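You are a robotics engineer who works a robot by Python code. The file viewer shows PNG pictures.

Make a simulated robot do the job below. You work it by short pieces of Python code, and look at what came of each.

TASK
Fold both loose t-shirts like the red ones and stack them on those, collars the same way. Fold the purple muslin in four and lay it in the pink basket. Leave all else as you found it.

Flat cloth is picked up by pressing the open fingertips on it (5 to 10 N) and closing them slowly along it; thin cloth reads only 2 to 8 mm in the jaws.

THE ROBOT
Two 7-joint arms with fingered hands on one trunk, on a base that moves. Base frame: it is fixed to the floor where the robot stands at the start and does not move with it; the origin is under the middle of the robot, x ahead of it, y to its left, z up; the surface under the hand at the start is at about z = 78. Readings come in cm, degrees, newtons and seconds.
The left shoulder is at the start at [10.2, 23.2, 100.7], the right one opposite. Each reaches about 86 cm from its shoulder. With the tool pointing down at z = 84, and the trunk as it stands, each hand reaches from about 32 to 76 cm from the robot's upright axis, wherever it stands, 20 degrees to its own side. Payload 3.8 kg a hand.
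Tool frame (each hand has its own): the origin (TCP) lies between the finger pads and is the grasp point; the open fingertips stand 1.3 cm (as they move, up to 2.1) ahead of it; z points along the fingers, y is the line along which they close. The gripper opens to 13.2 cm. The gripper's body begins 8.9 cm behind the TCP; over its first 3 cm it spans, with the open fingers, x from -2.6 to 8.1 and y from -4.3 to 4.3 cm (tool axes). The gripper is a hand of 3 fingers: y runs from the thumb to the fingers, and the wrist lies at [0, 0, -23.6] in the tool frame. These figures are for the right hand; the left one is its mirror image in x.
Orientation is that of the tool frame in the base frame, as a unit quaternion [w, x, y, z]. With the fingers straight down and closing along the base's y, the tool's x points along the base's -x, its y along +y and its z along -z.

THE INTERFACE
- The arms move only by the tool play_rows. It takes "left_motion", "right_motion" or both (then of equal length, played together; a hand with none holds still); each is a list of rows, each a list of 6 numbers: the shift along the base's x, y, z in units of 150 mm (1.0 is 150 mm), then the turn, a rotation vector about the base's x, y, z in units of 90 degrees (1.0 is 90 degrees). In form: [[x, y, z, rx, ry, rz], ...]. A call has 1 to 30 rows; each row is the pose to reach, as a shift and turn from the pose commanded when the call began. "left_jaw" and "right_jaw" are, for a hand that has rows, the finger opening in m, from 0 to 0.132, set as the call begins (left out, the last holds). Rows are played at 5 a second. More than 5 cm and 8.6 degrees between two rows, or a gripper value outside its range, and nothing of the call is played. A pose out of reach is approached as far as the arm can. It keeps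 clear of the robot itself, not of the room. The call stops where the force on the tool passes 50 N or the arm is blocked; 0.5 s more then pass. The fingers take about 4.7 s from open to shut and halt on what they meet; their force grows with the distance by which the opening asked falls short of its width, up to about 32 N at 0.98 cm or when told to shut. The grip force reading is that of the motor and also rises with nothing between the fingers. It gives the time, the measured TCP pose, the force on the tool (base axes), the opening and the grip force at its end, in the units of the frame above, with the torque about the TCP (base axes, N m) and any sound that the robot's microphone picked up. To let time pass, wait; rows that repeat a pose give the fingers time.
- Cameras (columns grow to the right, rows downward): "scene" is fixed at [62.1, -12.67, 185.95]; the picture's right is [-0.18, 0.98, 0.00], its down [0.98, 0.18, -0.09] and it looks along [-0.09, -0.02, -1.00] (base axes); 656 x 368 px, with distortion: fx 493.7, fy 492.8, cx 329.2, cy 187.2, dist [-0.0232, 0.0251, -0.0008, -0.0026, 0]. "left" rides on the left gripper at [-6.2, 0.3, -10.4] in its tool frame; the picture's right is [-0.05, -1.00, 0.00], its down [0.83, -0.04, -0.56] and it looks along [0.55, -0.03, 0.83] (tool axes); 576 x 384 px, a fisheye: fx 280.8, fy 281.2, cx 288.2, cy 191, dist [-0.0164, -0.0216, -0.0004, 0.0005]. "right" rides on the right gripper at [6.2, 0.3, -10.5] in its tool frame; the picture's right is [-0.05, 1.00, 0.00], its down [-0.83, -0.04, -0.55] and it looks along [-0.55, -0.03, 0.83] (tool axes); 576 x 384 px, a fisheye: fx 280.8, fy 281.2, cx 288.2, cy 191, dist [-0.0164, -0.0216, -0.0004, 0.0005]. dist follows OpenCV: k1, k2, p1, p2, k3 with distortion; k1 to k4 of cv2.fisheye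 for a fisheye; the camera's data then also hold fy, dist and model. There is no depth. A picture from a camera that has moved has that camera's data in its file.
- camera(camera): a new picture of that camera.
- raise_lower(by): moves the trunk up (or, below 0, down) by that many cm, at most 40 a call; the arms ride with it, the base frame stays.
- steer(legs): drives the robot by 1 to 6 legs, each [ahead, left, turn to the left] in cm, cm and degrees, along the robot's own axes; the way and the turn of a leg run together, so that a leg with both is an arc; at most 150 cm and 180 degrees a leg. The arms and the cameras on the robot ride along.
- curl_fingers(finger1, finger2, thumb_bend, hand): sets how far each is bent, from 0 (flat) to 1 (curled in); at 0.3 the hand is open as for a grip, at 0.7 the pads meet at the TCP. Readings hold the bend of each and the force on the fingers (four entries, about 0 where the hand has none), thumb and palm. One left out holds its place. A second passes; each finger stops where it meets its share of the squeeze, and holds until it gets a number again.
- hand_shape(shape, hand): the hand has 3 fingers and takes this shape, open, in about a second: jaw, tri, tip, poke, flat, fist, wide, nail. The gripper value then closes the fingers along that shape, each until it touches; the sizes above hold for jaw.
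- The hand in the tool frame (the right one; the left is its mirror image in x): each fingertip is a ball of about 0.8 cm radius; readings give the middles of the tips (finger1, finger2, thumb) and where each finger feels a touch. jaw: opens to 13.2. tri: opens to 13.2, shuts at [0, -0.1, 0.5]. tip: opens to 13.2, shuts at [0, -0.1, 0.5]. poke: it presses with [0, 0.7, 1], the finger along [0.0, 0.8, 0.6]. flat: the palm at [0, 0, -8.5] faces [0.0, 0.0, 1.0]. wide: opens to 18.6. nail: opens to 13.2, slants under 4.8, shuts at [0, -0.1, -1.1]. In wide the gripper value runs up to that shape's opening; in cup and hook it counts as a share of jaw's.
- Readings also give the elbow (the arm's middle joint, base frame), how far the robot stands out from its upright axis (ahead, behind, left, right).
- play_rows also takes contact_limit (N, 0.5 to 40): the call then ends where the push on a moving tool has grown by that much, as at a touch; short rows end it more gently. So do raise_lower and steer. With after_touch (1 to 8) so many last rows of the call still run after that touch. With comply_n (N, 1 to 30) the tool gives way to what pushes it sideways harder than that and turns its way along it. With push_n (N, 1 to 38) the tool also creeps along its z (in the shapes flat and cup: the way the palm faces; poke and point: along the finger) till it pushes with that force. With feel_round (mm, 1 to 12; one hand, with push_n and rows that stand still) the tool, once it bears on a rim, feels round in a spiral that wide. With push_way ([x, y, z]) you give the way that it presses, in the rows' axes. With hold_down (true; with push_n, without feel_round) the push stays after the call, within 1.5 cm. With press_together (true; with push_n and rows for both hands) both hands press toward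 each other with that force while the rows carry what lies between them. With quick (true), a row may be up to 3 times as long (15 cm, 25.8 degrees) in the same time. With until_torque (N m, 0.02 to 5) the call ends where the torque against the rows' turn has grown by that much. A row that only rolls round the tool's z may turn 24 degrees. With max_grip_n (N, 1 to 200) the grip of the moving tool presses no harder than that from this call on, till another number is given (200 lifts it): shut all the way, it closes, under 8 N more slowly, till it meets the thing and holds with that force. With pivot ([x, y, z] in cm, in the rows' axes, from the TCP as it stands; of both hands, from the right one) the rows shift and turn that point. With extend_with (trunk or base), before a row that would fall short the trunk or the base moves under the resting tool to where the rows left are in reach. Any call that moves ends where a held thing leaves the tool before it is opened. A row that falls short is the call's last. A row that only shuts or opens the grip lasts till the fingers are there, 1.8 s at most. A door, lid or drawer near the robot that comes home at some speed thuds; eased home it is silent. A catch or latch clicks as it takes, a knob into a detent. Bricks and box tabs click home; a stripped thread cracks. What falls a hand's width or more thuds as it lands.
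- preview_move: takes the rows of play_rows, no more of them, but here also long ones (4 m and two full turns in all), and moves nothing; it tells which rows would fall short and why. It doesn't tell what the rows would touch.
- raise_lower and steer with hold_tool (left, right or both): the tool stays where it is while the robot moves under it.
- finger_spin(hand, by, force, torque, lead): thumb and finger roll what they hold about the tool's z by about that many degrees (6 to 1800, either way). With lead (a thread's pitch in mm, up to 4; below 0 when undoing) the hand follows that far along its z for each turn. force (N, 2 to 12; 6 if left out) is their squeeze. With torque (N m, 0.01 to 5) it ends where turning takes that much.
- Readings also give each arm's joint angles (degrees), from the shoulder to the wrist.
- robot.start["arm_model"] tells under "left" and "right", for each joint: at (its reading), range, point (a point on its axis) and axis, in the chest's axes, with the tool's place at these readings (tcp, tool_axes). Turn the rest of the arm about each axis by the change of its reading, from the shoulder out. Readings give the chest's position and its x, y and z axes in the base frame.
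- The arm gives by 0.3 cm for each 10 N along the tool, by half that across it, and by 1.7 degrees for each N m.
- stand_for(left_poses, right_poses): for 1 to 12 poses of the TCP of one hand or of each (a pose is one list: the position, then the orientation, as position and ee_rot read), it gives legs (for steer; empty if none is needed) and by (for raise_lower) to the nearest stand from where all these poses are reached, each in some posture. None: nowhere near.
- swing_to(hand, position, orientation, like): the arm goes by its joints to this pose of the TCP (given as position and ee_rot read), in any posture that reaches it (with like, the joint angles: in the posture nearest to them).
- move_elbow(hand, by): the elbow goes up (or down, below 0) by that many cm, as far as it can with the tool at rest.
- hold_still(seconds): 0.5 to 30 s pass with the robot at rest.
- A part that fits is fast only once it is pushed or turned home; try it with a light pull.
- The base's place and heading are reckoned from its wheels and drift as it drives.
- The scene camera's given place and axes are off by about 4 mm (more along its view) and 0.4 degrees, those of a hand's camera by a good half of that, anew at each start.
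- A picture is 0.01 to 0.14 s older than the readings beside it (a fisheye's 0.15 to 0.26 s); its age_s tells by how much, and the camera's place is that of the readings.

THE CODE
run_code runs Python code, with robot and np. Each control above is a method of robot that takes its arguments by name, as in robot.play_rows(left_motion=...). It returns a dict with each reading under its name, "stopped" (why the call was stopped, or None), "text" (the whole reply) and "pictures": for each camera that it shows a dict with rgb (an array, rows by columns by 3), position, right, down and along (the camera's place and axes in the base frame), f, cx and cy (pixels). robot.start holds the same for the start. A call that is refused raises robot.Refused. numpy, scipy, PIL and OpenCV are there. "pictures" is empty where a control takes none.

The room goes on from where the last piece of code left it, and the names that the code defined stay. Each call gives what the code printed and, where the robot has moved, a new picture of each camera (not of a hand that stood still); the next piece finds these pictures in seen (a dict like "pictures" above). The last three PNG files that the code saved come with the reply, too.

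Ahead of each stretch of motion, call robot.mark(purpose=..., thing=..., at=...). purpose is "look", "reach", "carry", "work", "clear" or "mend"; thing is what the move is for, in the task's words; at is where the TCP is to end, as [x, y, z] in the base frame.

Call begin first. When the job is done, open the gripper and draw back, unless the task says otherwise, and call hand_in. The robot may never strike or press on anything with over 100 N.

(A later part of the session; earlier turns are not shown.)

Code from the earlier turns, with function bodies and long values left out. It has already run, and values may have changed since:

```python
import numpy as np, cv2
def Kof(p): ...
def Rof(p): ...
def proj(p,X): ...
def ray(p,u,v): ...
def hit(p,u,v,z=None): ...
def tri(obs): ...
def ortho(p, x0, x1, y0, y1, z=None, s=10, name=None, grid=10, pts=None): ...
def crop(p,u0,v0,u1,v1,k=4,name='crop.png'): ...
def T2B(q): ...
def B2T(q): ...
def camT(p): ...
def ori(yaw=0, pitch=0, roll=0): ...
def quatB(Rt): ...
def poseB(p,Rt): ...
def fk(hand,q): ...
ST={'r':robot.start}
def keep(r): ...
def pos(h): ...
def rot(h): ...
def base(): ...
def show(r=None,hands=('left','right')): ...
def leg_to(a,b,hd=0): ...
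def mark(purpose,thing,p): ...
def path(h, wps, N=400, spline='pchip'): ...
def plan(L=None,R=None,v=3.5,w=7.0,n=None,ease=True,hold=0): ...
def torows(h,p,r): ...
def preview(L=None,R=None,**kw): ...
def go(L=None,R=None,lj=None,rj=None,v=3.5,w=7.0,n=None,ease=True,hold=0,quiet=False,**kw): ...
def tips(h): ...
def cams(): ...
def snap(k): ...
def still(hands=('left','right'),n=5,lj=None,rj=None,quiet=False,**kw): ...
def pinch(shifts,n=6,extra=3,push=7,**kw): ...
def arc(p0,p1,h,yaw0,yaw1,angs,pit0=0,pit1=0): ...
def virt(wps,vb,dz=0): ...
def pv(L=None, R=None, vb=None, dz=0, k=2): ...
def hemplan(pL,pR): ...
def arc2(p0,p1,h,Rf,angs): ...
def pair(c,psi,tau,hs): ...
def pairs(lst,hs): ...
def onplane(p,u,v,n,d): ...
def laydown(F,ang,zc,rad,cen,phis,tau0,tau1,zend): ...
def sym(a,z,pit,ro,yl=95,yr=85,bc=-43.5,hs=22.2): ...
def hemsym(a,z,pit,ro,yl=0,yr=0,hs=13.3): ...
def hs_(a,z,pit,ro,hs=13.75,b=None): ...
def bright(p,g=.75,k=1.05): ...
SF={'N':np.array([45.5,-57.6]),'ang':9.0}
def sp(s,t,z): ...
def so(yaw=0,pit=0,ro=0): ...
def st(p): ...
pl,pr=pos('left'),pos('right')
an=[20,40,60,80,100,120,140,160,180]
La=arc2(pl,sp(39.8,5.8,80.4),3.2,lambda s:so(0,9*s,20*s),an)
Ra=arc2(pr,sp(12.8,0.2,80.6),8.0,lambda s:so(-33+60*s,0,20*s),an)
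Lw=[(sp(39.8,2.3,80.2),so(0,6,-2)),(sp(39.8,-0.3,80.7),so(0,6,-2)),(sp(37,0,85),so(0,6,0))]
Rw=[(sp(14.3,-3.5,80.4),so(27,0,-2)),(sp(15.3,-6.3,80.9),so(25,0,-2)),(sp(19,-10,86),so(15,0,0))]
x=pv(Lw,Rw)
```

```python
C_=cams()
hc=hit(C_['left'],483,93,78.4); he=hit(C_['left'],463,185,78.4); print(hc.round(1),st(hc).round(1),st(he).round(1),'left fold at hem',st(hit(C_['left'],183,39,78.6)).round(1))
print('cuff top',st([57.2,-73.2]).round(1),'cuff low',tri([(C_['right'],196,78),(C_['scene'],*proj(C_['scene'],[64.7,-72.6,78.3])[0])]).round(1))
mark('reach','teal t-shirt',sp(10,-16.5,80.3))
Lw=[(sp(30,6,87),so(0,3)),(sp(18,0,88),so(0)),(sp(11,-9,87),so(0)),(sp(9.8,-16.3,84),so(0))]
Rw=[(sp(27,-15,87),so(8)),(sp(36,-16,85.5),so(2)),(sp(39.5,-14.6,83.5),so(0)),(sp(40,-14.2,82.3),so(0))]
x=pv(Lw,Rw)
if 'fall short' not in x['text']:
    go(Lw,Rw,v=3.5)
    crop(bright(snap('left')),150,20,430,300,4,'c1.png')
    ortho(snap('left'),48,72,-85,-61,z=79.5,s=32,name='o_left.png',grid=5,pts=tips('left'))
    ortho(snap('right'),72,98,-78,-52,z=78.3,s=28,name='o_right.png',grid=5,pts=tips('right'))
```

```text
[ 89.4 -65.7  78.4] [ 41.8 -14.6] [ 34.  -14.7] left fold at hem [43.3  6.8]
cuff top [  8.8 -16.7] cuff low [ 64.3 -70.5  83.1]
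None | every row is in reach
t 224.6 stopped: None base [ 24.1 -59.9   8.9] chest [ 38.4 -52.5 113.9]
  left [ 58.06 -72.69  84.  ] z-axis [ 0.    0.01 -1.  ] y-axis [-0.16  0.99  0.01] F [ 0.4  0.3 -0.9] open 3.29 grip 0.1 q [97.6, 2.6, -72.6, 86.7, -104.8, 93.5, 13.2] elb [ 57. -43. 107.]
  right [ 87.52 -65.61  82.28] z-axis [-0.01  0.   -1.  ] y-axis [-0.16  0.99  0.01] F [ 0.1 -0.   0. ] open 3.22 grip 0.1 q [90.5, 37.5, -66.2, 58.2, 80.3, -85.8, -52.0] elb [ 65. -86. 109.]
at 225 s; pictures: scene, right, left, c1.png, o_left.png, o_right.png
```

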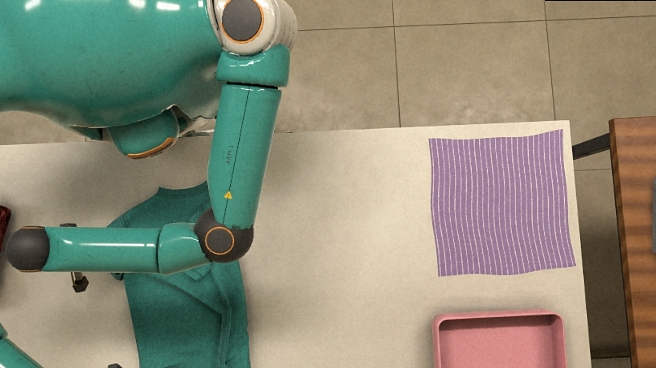

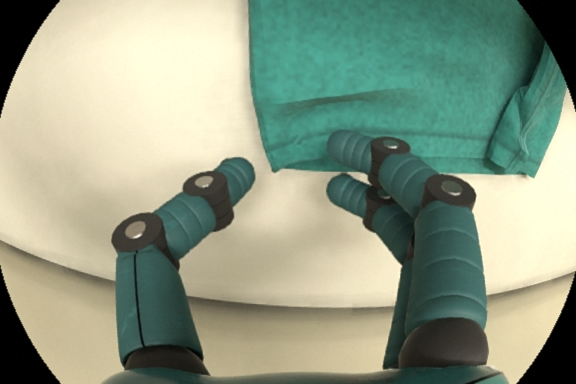

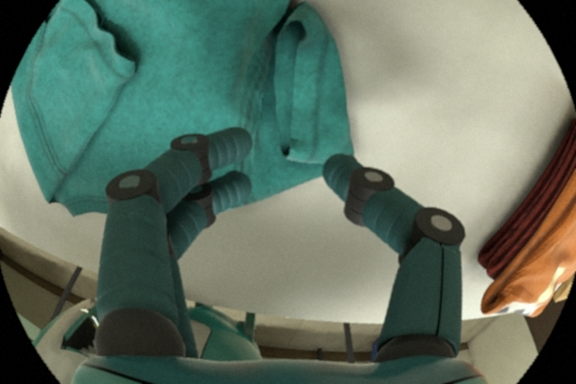

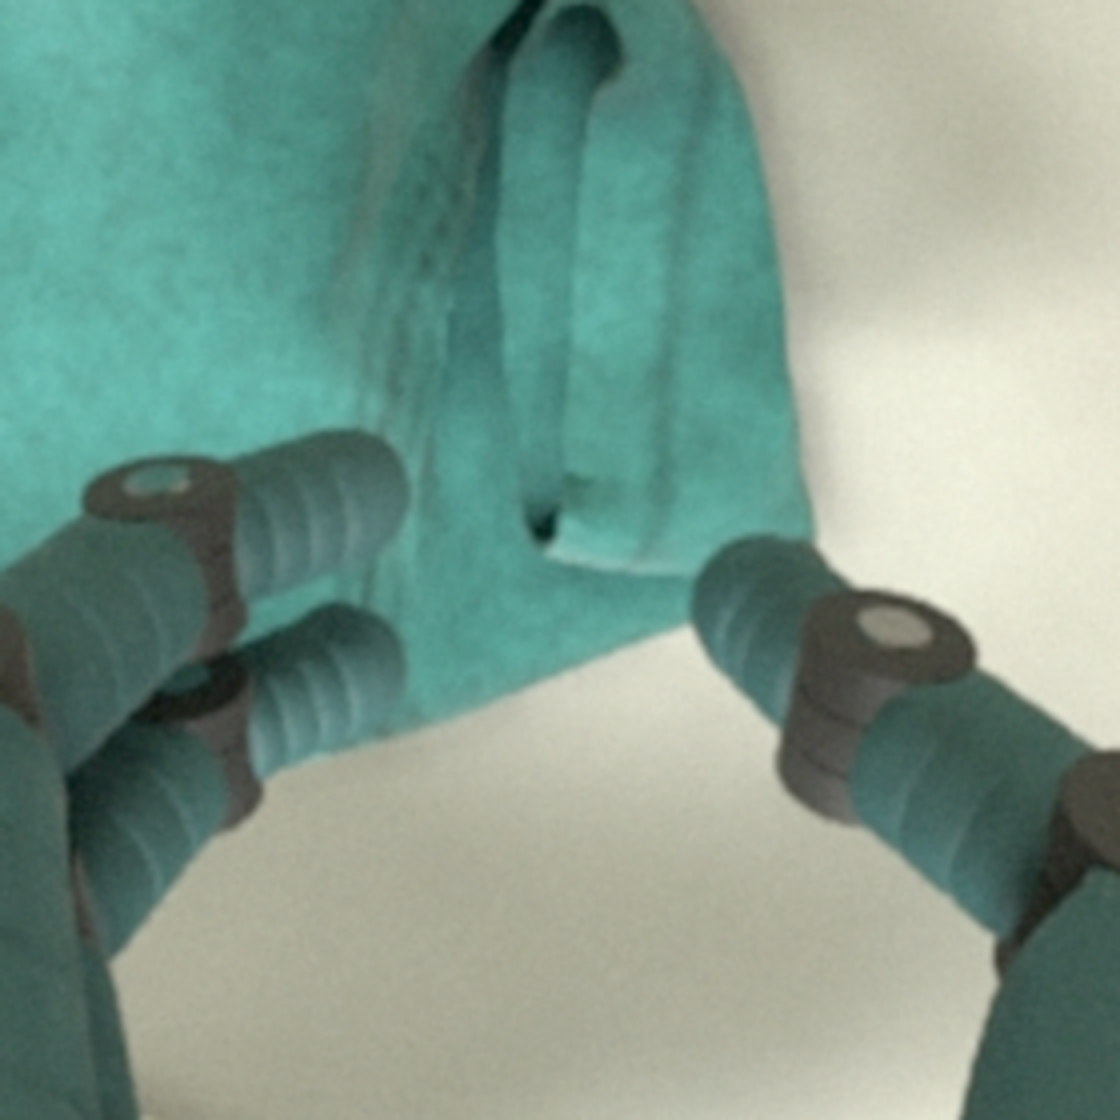

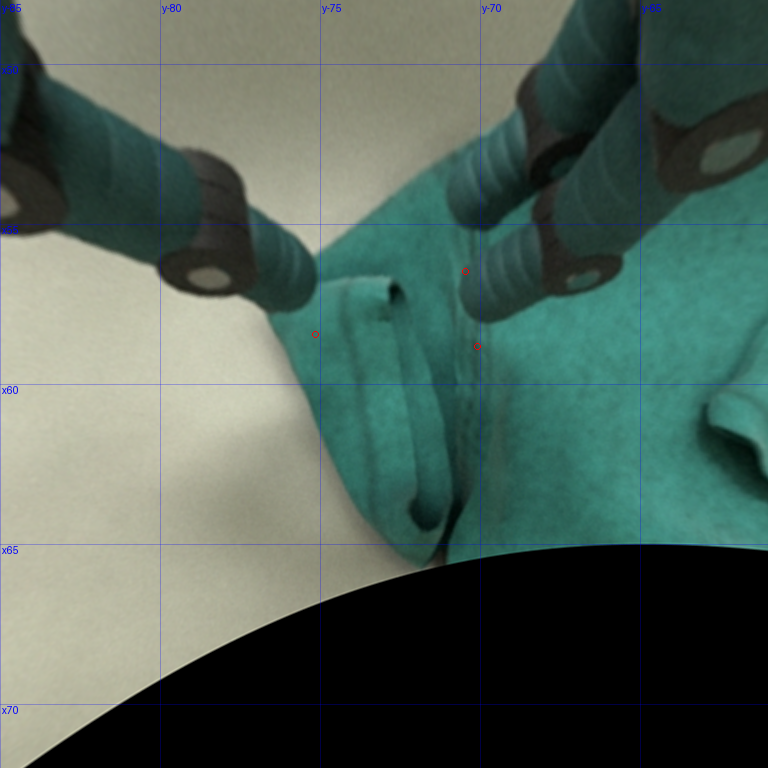

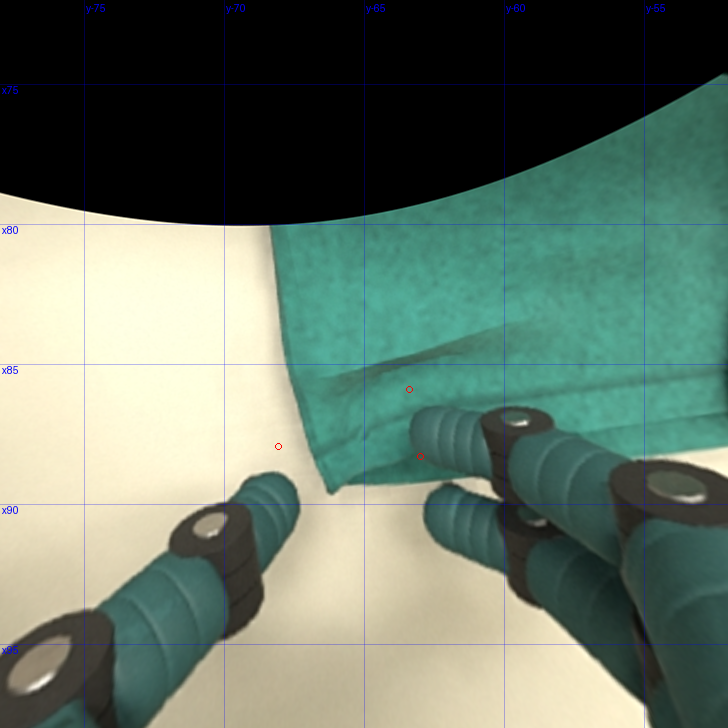

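```python
Rm=ori(9,0,-25)
Lw=[([58.3,-72.0,82.5],ori(9,0,-15)),([58.6,-72.1,80.65],Rm)]; Rw=[([86.8,-65.5,81.2],None),([86.6,-65.5,80.0],None)]
x=pv(Lw+[([58.8,-73.7,79.85],Rm)],Rw+[([86.6,-65.5,79.2],None)])
if 'fall short' not in x['text']:
    go(Lw,Rw,v=1.5)
    still(hands=('right',),n=6,push_n=7)
    r=pinch({'right':1.4*rot('right')[:,1]*[1,1,0]},n=5,extra=3)
    crop(bright(snap('left')),150,20,430,300,4,'c1.png'); print(tips('left').round(1))
```

```text
None | every row is in reach
t 226.3 stopped: None base [ 24.1 -59.9   8.9] chest [ 38.5 -52.5 113.9]
  left [ 58.67 -72.03  80.67] z-axis [-0.   -0.43 -0.9 ] y-axis [-0.16  0.89 -0.42] F [ 0.2 -0.1 -0.2] open 3.29 grip 0.1 q [80.5, 17.6, -69.7, 102.8, -115.4, 72.0, 7.4] elb [ 55. -32. 100.]
  right [ 86.65 -65.58  79.96] z-axis [-0.01  0.   -1.  ] y-axis [-0.16  0.99  0.01] F [-0.1 -0.1  0. ] open 3.22 grip 0.0 q [88.3, 37.6, -66.6, 60.2, 79.0, -84.0, -50.5] elb [ 65. -86. 107.]
t 228.2 stopped: None base [ 24.1 -59.9   8.9] chest [ 38.4 -52.5 113.9]
  right [ 86.59 -65.44  79.38] z-axis [-0.    0.01 -1.  ] y-axis [-0.16  0.99  0.01] F [-0.6 -0.6  9.5] open 3.18 grip 0.1 q [87.7, 37.2, -66.4, 59.6, 78.8, -83.2, -51.0] elb [ 65. -86. 107.]
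t 230.5 stopped: None base [ 24.1 -59.9   8.9] chest [ 38.4 -52.5 113.9]
  right [ 86.39 -64.02  79.43] z-axis [-0.  0. -1.] y-axis [-0.16  0.99  0.  ] F [-0.9  0.   5.2] open 0.0 grip 32.1 q [88.4, 35.3, -66.6, 58.7, 78.2, -83.7, -49.8] elb [ 65. -85. 107.]
right [[1.23, 0.47, 0.45], [-1.16, 0.52, 0.53], [0.03, -0.87, 0.52]] [0.1, 0.0, 0.0, 0.0, 0.0, 0.0]
[[ 59.4 -69.9  79. ]
 [ 57.1 -70.2  79.3]
 [ 59.  -74.4  81.3]]
at 231 s; pictures: scene, right, left, c1.png
```

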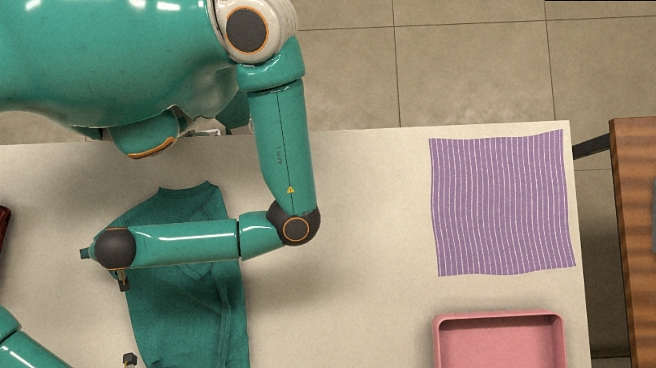

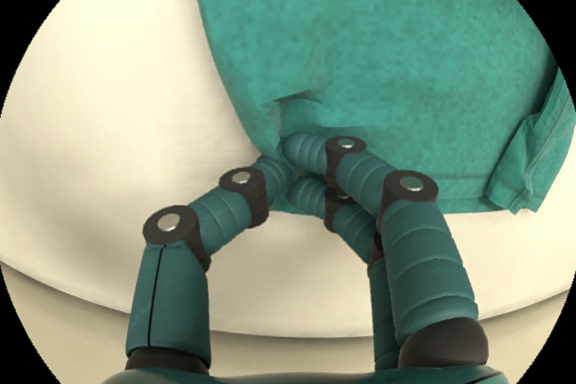

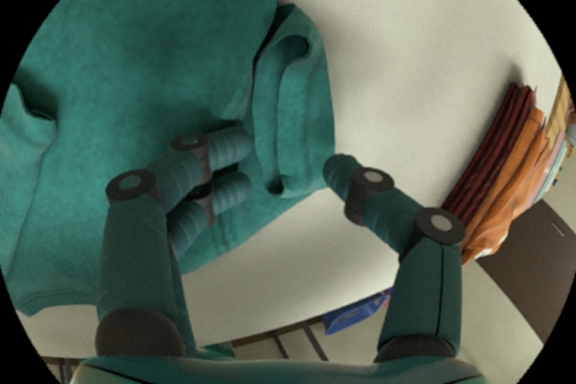

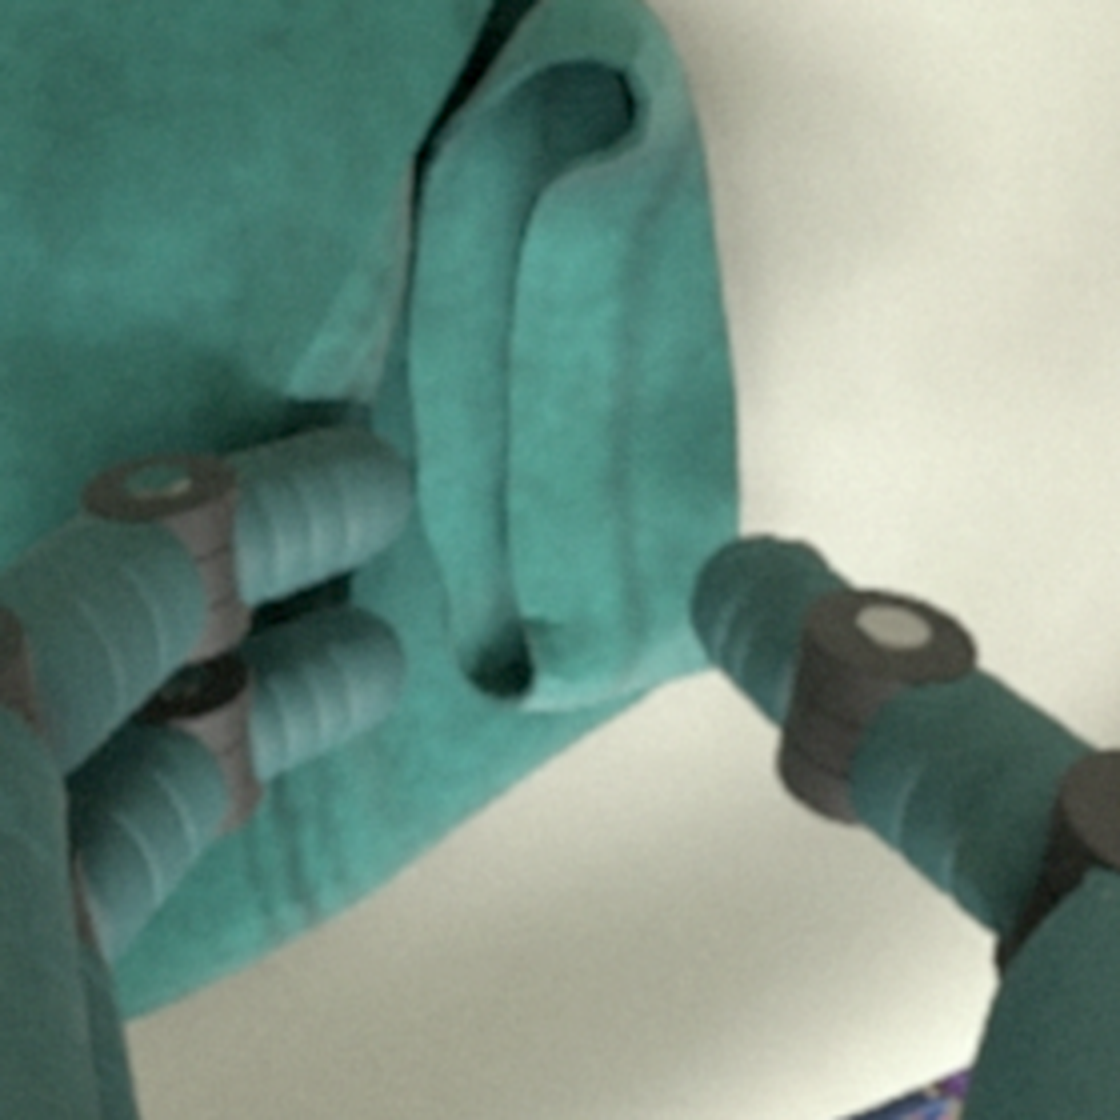

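```python
go(L=[([58.9,-73.3,80.25],None)],lj=0,n=5,ease=False,hold=3)
print(ST['r']['left_fingertips'])
crop(bright(snap('left')),150,20,430,300,4,'c1.png'); print(st(pos('left')),st(pos('right')))
```

```text
t 232.8 stopped: None base [ 24.1 -59.9   8.9] chest [ 38.4 -52.5 113.9]
  left [ 58.91 -73.33  80.25] z-axis [-0.   -0.43 -0.9 ] y-axis [-0.16  0.89 -0.42] F [ 0.2  0.1 -0.1] open 0.0 grip 21.7 q [81.0, 15.3, -70.1, 99.8, -115.7, 71.6, 7.0] elb [ 55. -34. 100.]
[[-1.22, 0.4, 0.53], [1.17, 0.51, 0.63], [0.02, -0.37, 0.55]]
[ 10.47298967 -17.14952748] [ 39.09584869 -12.41310042]
at 233 s; pictures: scene, left, c1.png
```

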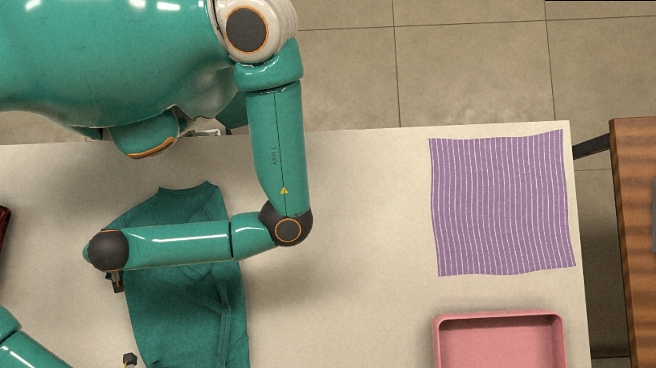

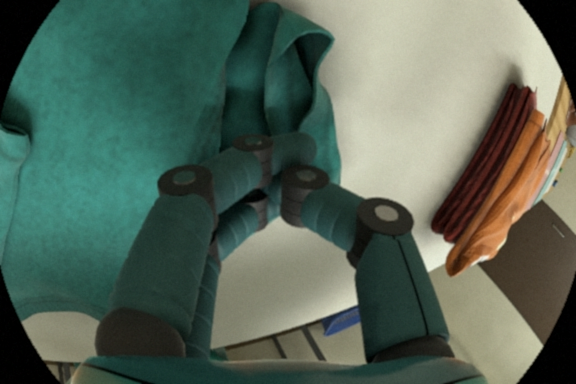

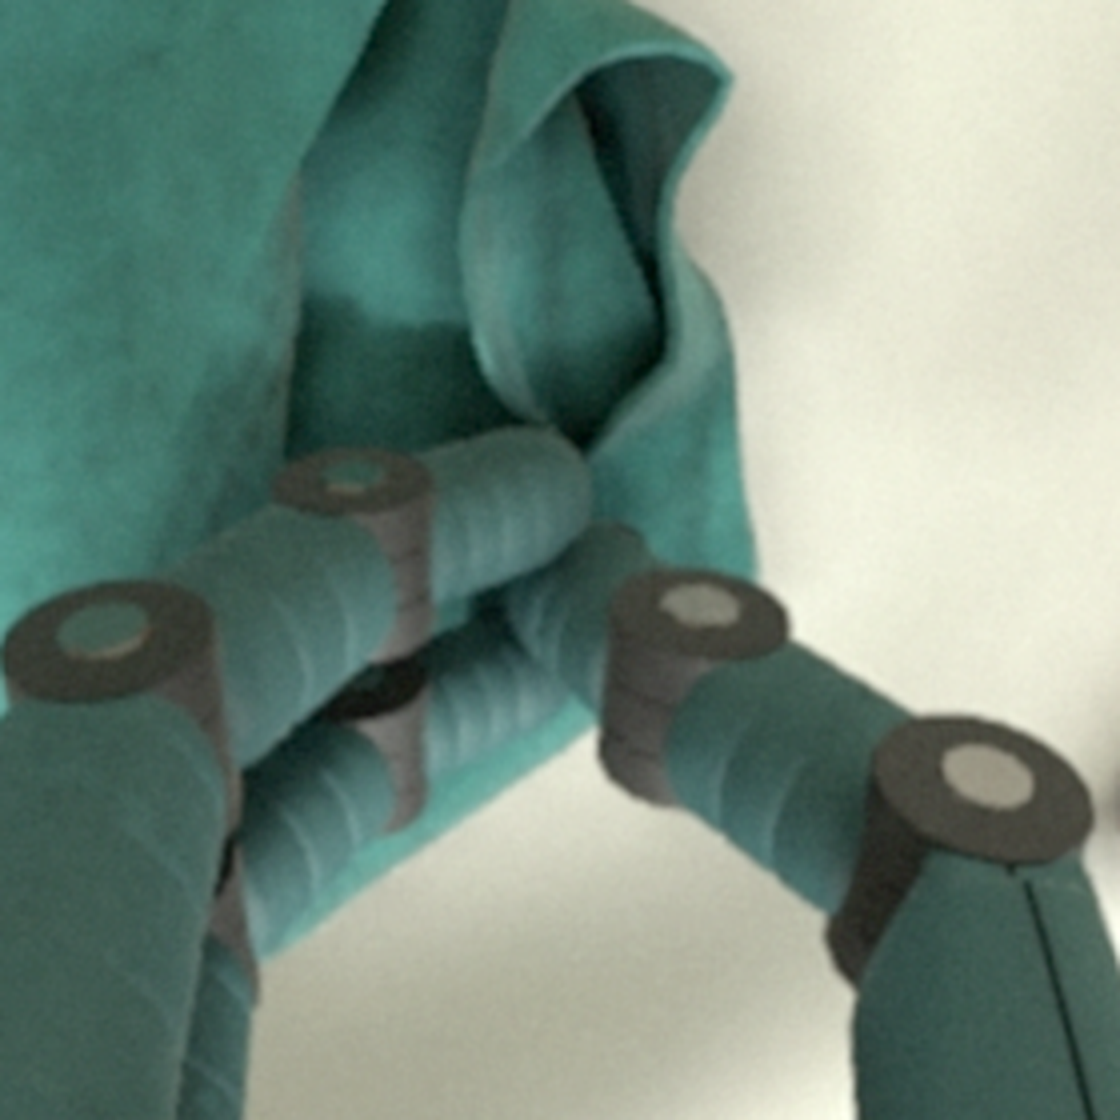

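```python
La=[(sp(11.5,-17.8,85),so(0,0,-20)),(sp(12.5,-15,89.3),so(-5,0,-15)),(sp(13,-9.3,90.3),so(-12,0,-15)),(sp(13.2,-3,88),so(-18,0,-18)),(sp(13.3,1.3,84),so(-22,0,-22)),(sp(13.3,3.0,81.2),so(-25,0,-24))]
Ra=[(sp(39.1,-12.3,80.3),so(0,1,-2)),(sp(39.1,-11.4,81.8),so(0,3,-6)),(sp(39.1,-9.6,82.6),so(0,5,-10)),(sp(39.1,-8.1,82.3),so(0,7,-14)),(sp(39.1,-7.1,81.4),so(0,8,-18)),(sp(39.1,-6.7,80.5),so(0,9,-20))]
x=pv(La,Ra,k=2)
if 'fall short' not in x['text']:
    mark('work','teal t-shirt',La[-1][0])
    go(La,Ra,v=2.0)
    ortho(bright(snap('scene')),42,90,-85,-22,z=78.3,s=20,name='o_scene.png',grid=5,pts=[sp(s,t,0) for s in(3,20,35) for t in(-9,0,9)])
```

```text
None | every row is in reach
t 240.3 stopped: None base [ 24.1 -59.9   8.9] chest [ 38.4 -52.5 113.9]
  left [ 58.45 -53.01  81.18] z-axis [ 0.07 -0.4  -0.91] y-axis [ 0.28  0.88 -0.37] F [ 0.2 -0.1 -0.2] open 0.0 grip 2.8 q [70.3, 50.2, -64.1, 126.1, -112.0, 69.4, -27.1] elb [ 48. -15. 102.]
  right [ 85.45 -58.55  80.22] z-axis [ 0.2  -0.31 -0.93] y-axis [-0.15  0.93 -0.34] F [-0.1 -0.1  0.5] open 0.0 grip 32.0 q [95.6, 21.3, -76.9, 55.8, 64.0, -90.9, -35.9] elb [ 65. -76. 108.]
at 241 s; pictures: scene, right, left, o_scene.png
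```

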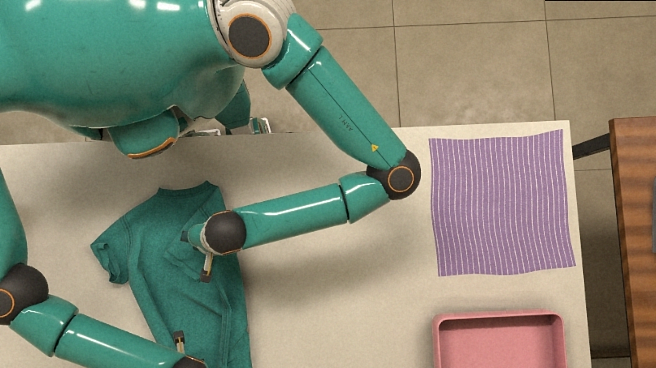

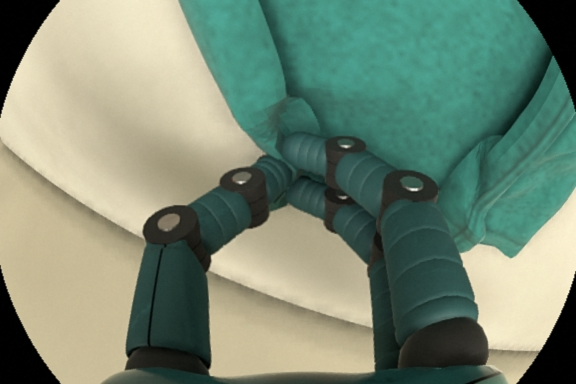

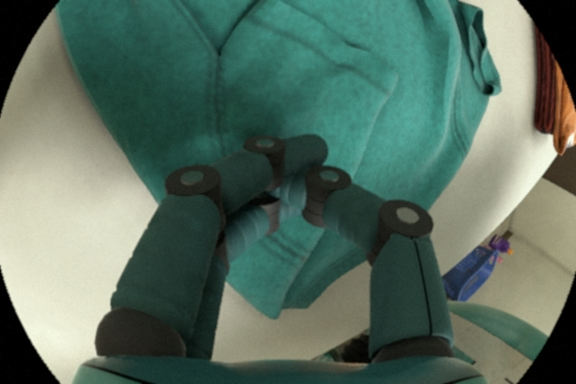

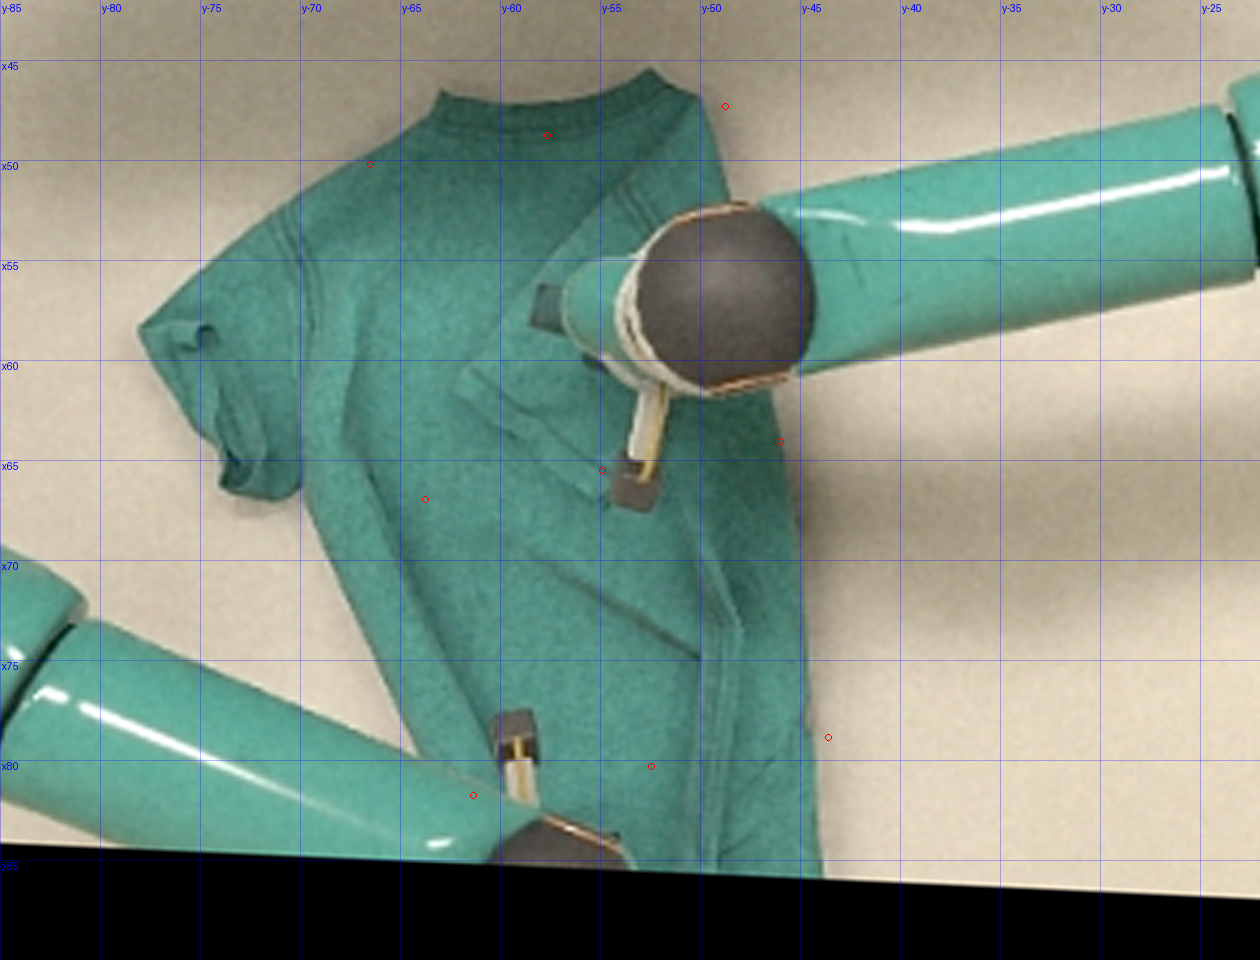

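```python
Lw=[([58.5,-60,86],ori(0,0,-12)),([59.5,-72,85.5],ori(18,0,-3)),([59.8,-75,83],ori(23,0,0))]
Rw=[(sp(39.1,-8.5,81.8),so(0,6,-10)),(sp(39.1,-11.3,81.6),so(0,3,3)),(sp(39.1,-12.2,80.4),so(0,2,8))]
x=pv(Lw+[([59.8,-75,79.2],None)],Rw+[(sp(39.1,-12.2,80.4),None)])
if 'fall short' not in x['text']:
    mark('mend','teal t-shirt',[59.8,-75,79.4])
    go(Lw,Rw,lj=3.8,v=3)
    crop(bright(snap('left')),150,0,430,280,4,'c1.png')
    ortho(snap('left'),48,72,-87,-63,z=78.8,s=32,name='o_left.png',grid=5,pts=tips('left'))
```

```text
None | every row is in reach
t 245.8 stopped: None base [ 24.1 -59.9   8.9] chest [ 38.4 -52.5 113.9]
  left [ 59.81 -74.95  83.04] z-axis [-0.01  0.   -1.  ] y-axis [-0.39  0.92  0.01] F [ 0.4 -0.1  0. ] open 3.64 grip 0.0 q [97.1, -2.0, -71.1, 77.4, -107.1, 93.1, 21.5] elb [ 56. -45. 106.]
  right [ 86.36 -63.77  80.34] z-axis [ 0.02  0.14 -0.99] y-axis [-0.16  0.98  0.13] F [-0.1 -0.1  0.1] open 0.0 grip 32.0 q [85.1, 40.3, -62.7, 65.7, 80.2, -79.1, -49.6] elb [ 65. -88. 107.]
at 246 s; pictures: scene, right, left, c1.png, o_left.png
```

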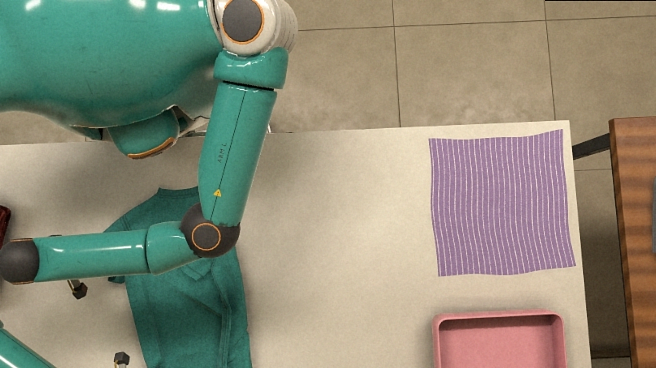

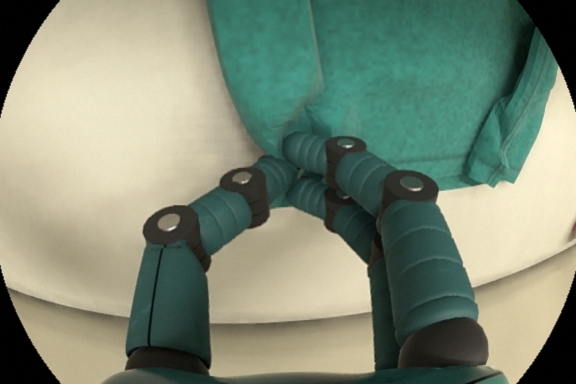

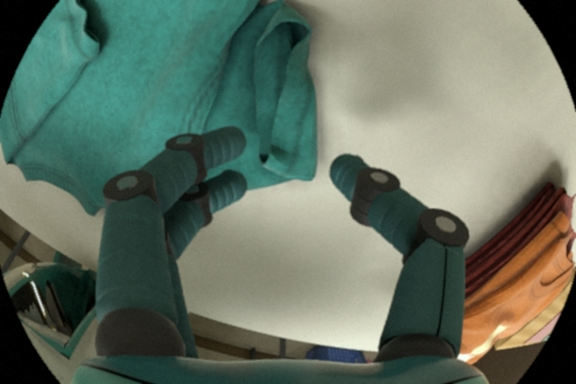

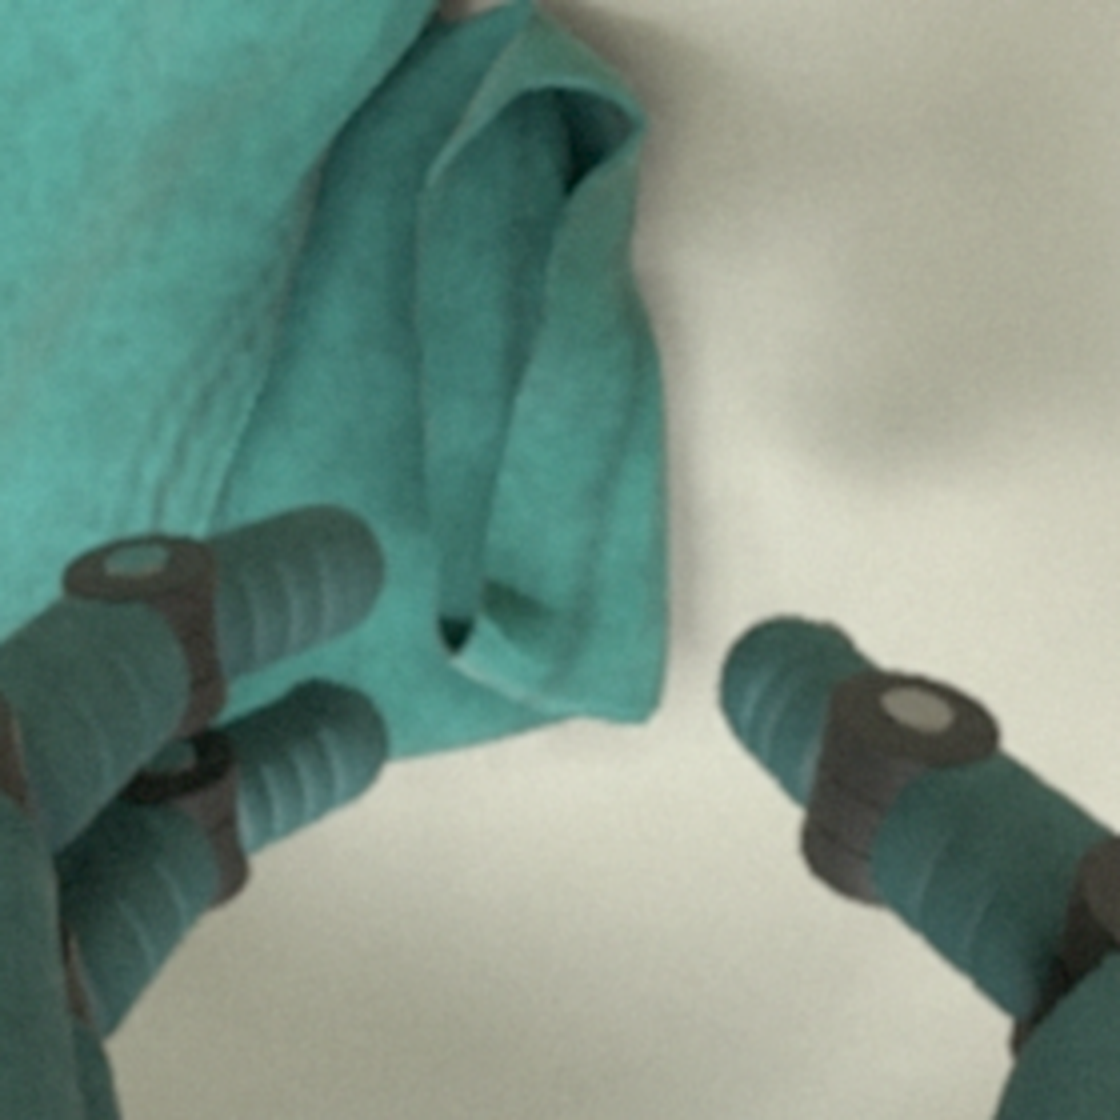

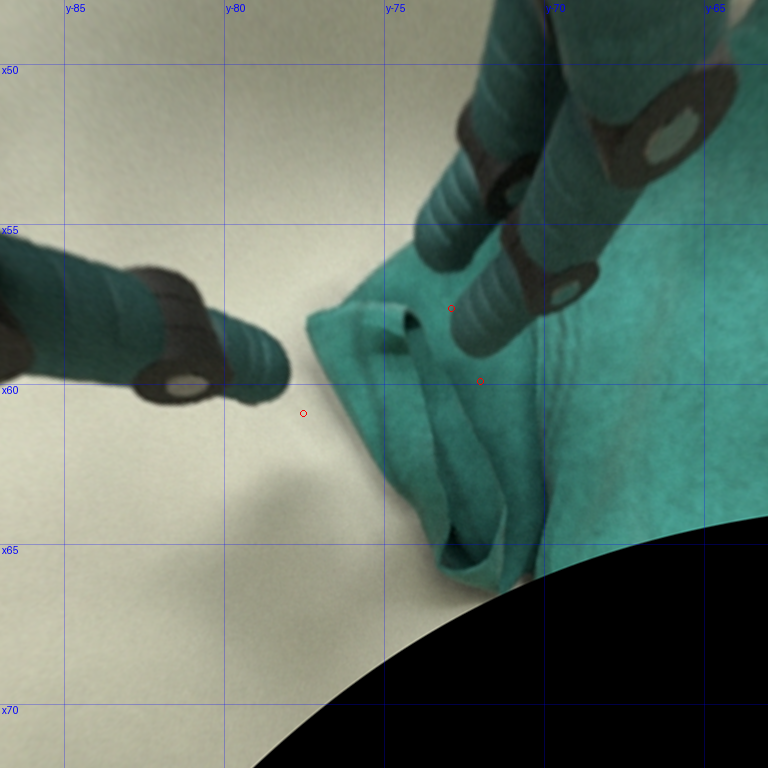

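```python
go(L=[([60.2,-74.7,80.0],None)],n=4,quiet=True)
still(hands=('left',),n=6,push_n=6)
r=pinch({'left':0.6*rot('left')[:,1]*[1,1,0]},n=6,extra=3,push=6)
crop(bright(snap('left')),150,0,430,280,4,'c1.png'); print(st(pos('left')))
```

```text
t 248.8 stopped: None base [ 24.1 -59.9   8.9] chest [ 38.4 -52.5 113.9]
  left [ 60.19 -74.71  79.2 ] z-axis [-0.01  0.01 -1.  ] y-axis [-0.39  0.92  0.01] F [0.3 0.7 5. ] open 3.85 grip 0.0 q [94.2, -2.8, -74.5, 74.4, -109.2, 89.5, 19.5] elb [ 56. -45. 104.]
t 253.3 stopped: None base [ 24.1 -59.9   8.9] chest [ 38.4 -52.5 113.9]
  left [ 59.97 -74.31  79.24] z-axis [-0.01 -0.   -1.  ] y-axis [-0.39  0.92  0.  ] F [ 1.2 -1.3  6.3] open 0.0 grip 31.7 q [93.8, -1.7, -74.6, 76.3, -109.4, 89.4, 20.3] elb [ 56. -45. 104.]
left [[-1.15, 0.91, 0.56], [1.18, 0.96, 0.49], [0.02, -0.49, 0.42]] [0.0, 0.0, 0.0, 0.0, 0.0, 0.0]
[ 11.35967333 -18.28737285]
at 253 s; pictures: scene, left, c1.png
```

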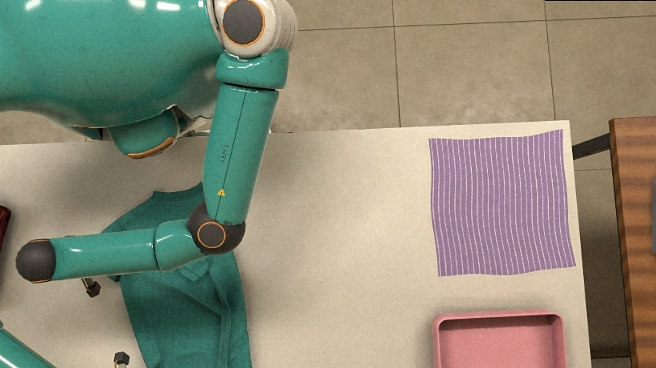

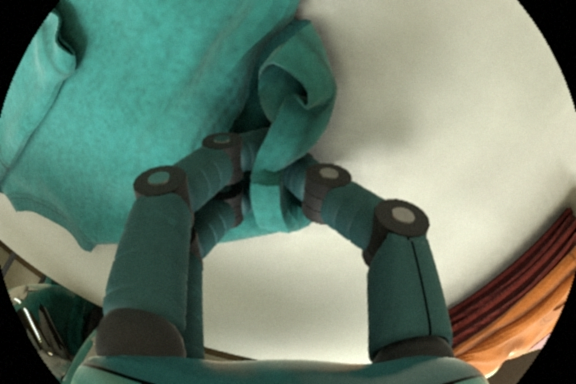

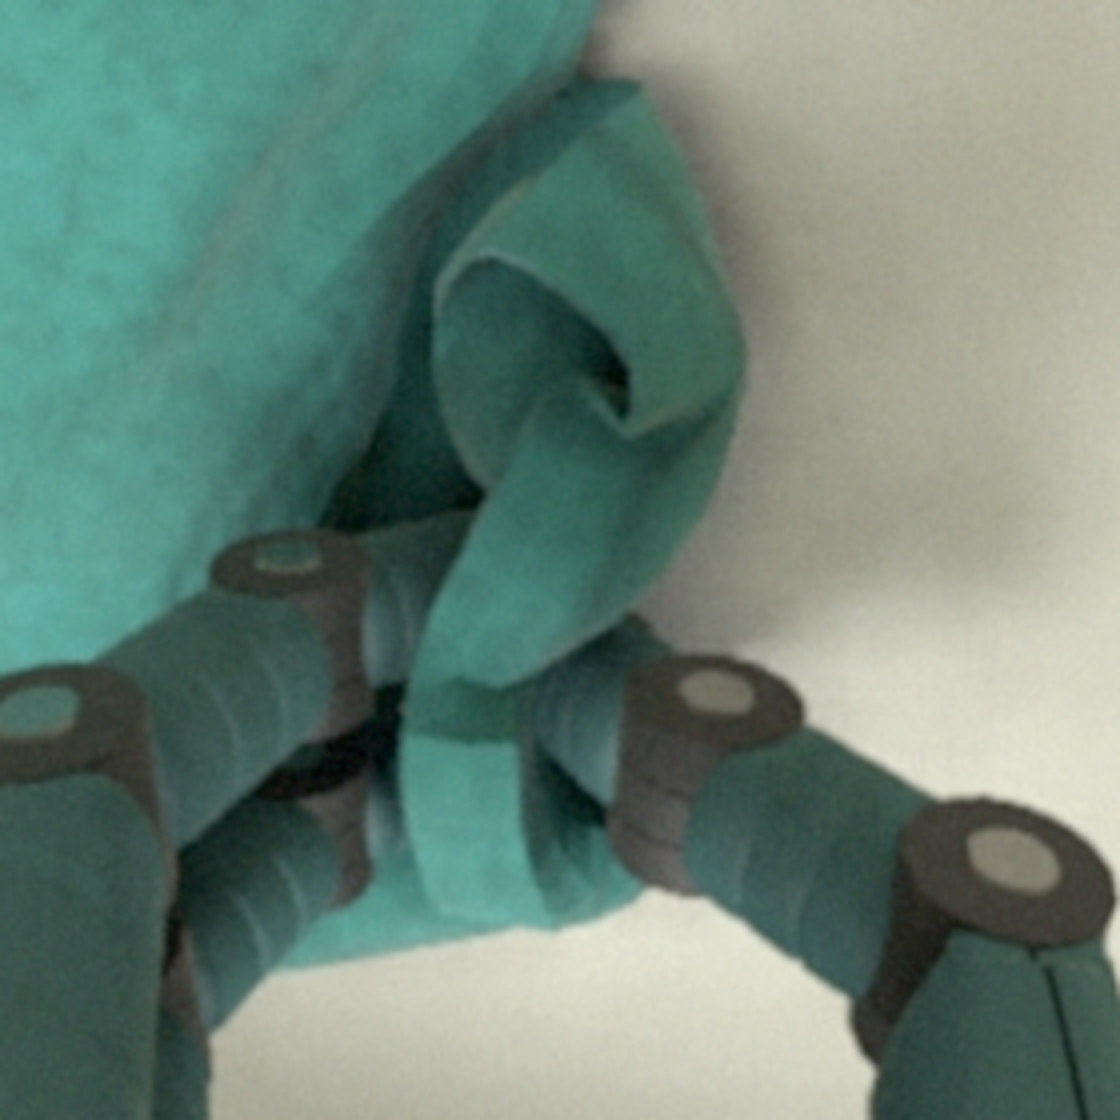

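```python
pl,pr=pos('left'),pos('right')
an=[20,40,60,80,100,120,140,160,180]
La=arc2(pl,sp(11.6,-2.6,81.0),6.8,lambda s:so(14-30*s,0,-24*s),an)
Ra=arc2(pr,sp(39.1,-6.5,80.5),2.6,lambda s:so(0,2+7*s,8-28*s),an)
x=pv(La,Ra,k=2)
if 'fall short' not in x['text']:
    mark('work','teal t-shirt',La[-1][0])
    go(La,Ra,v=2.0)
    ortho(bright(snap('scene')),42,90,-85,-22,z=78.3,s=20,name='o_scene.png',grid=5,pts=[sp(s,t,0) for s in(3,20,35) for t in(-9,0,9)])
```

```text
None | every row is in reach
t 256.8 stopped: None base [ 24.1 -59.9   8.9] chest [ 38.4 -52.5 113.9]
  left [ 57.64 -58.66  80.69] z-axis [ 0.07 -0.4  -0.91] y-axis [ 0.13  0.91 -0.39] F [ 0.5 -0.  -0.4] open 0.0 grip 32.1 q [74.9, 40.6, -69.3, 123.4, -116.9, 70.7, -9.7] elb [ 52. -20. 101.]
  right [ 85.46 -58.15  80.56] z-axis [ 0.2  -0.31 -0.93] y-axis [-0.16  0.93 -0.34] F [-0.1  0.1  0.4] open 0.0 grip 31.8 q [95.9, 20.8, -76.7, 55.1, 64.2, -91.1, -36.7] elb [ 65. -76. 108.]
at 257 s; pictures: scene, right, left, o_scene.png
```

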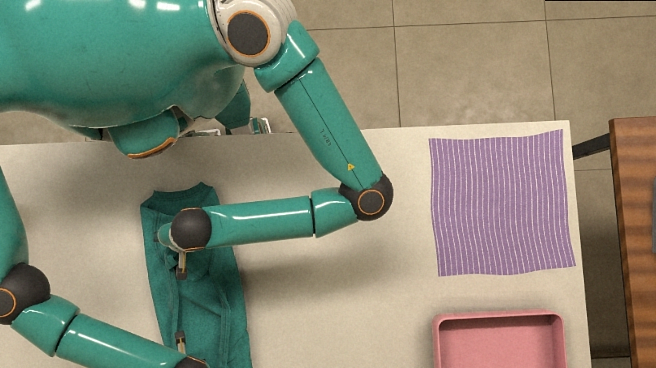

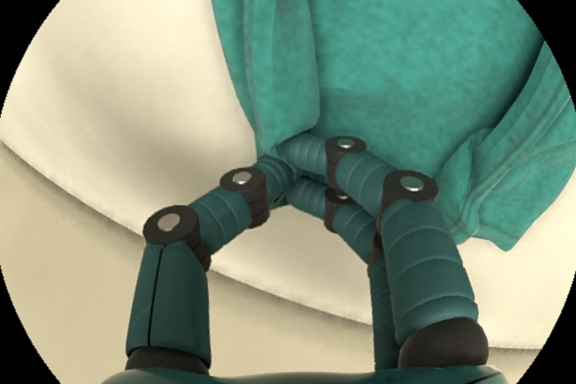

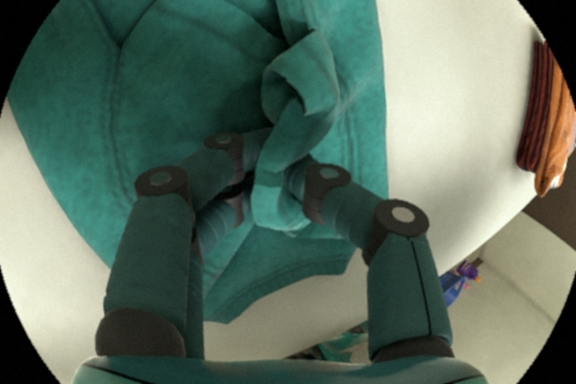

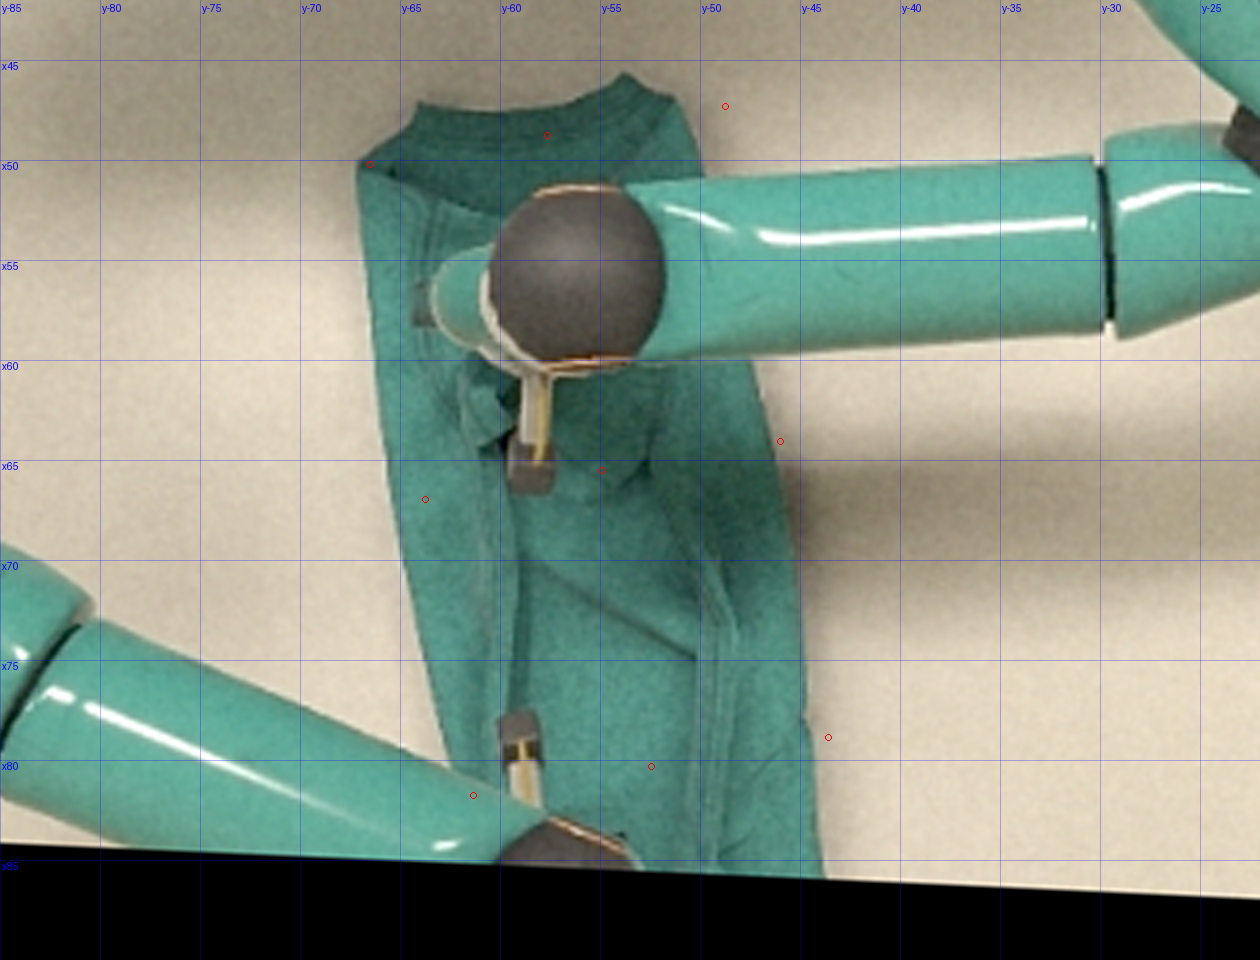

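```python
mark('clear','teal t-shirt',sp(14,8,85))
go(L=[(sp(11.9,-1.3,80.8),so(-16,0,-6))],R=[(sp(39.1,-5.3,80.3),so(0,7,-6))],lj=3.2,rj=3.2,n=4,ease=False,quiet=True)
Lw=[(sp(13,2.5,80.7),so(-16,0,3)),(sp(14,6.3,81.1),so(-14,0,3)),(sp(19,10,86),so(-10,0,0))]
Rw=[(sp(39.1,-2.3,80.2),so(0,6,3)),(sp(39.1,0.4,80.7),so(0,6,3)),(sp(38.5,-1,85.5),so(0,8,0))]
x=pv(Lw,Rw); go(Lw,Rw,v=1.8)
ortho(bright(snap('scene')),42,90,-85,-22,z=78.3,s=20,name='o_scene.png',grid=5,pts=[sp(s,t,0) for s in(3,20,35) for t in(-9,0,9)])
ortho(bright(snap('right')),70,98,-70,-35,z=78.5,s=26,name='o_right.png',grid=5)
```

```text
None | every row is in reach
t 260.9 stopped: None base [ 24.1 -59.9   8.9] chest [ 38.4 -52.5 113.9]
  left [ 62.92 -45.16  86.03] z-axis [-0.   -0.01 -1.  ] y-axis [ 0.01  1.   -0.01] F [ 0.2  0.3 -0.7] open 3.25 grip 0.0 q [87.4, 49.9, -67.4, 116.2, -98.6, 90.8, -15.3] elb [ 53. -17. 110.]
  right [ 83.87 -52.82  85.43] z-axis [ 0.13  0.02 -0.99] y-axis [-0.16  0.99  0.  ] F [-0.1  0.2 -0.1] open 3.18 grip 0.1 q [95.9, 27.6, -67.5, 65.3, 73.3, -85.1, -33.5] elb [ 66. -79. 110.]
at 261 s; pictures: scene, right, left, o_scene.png, o_right.png
```

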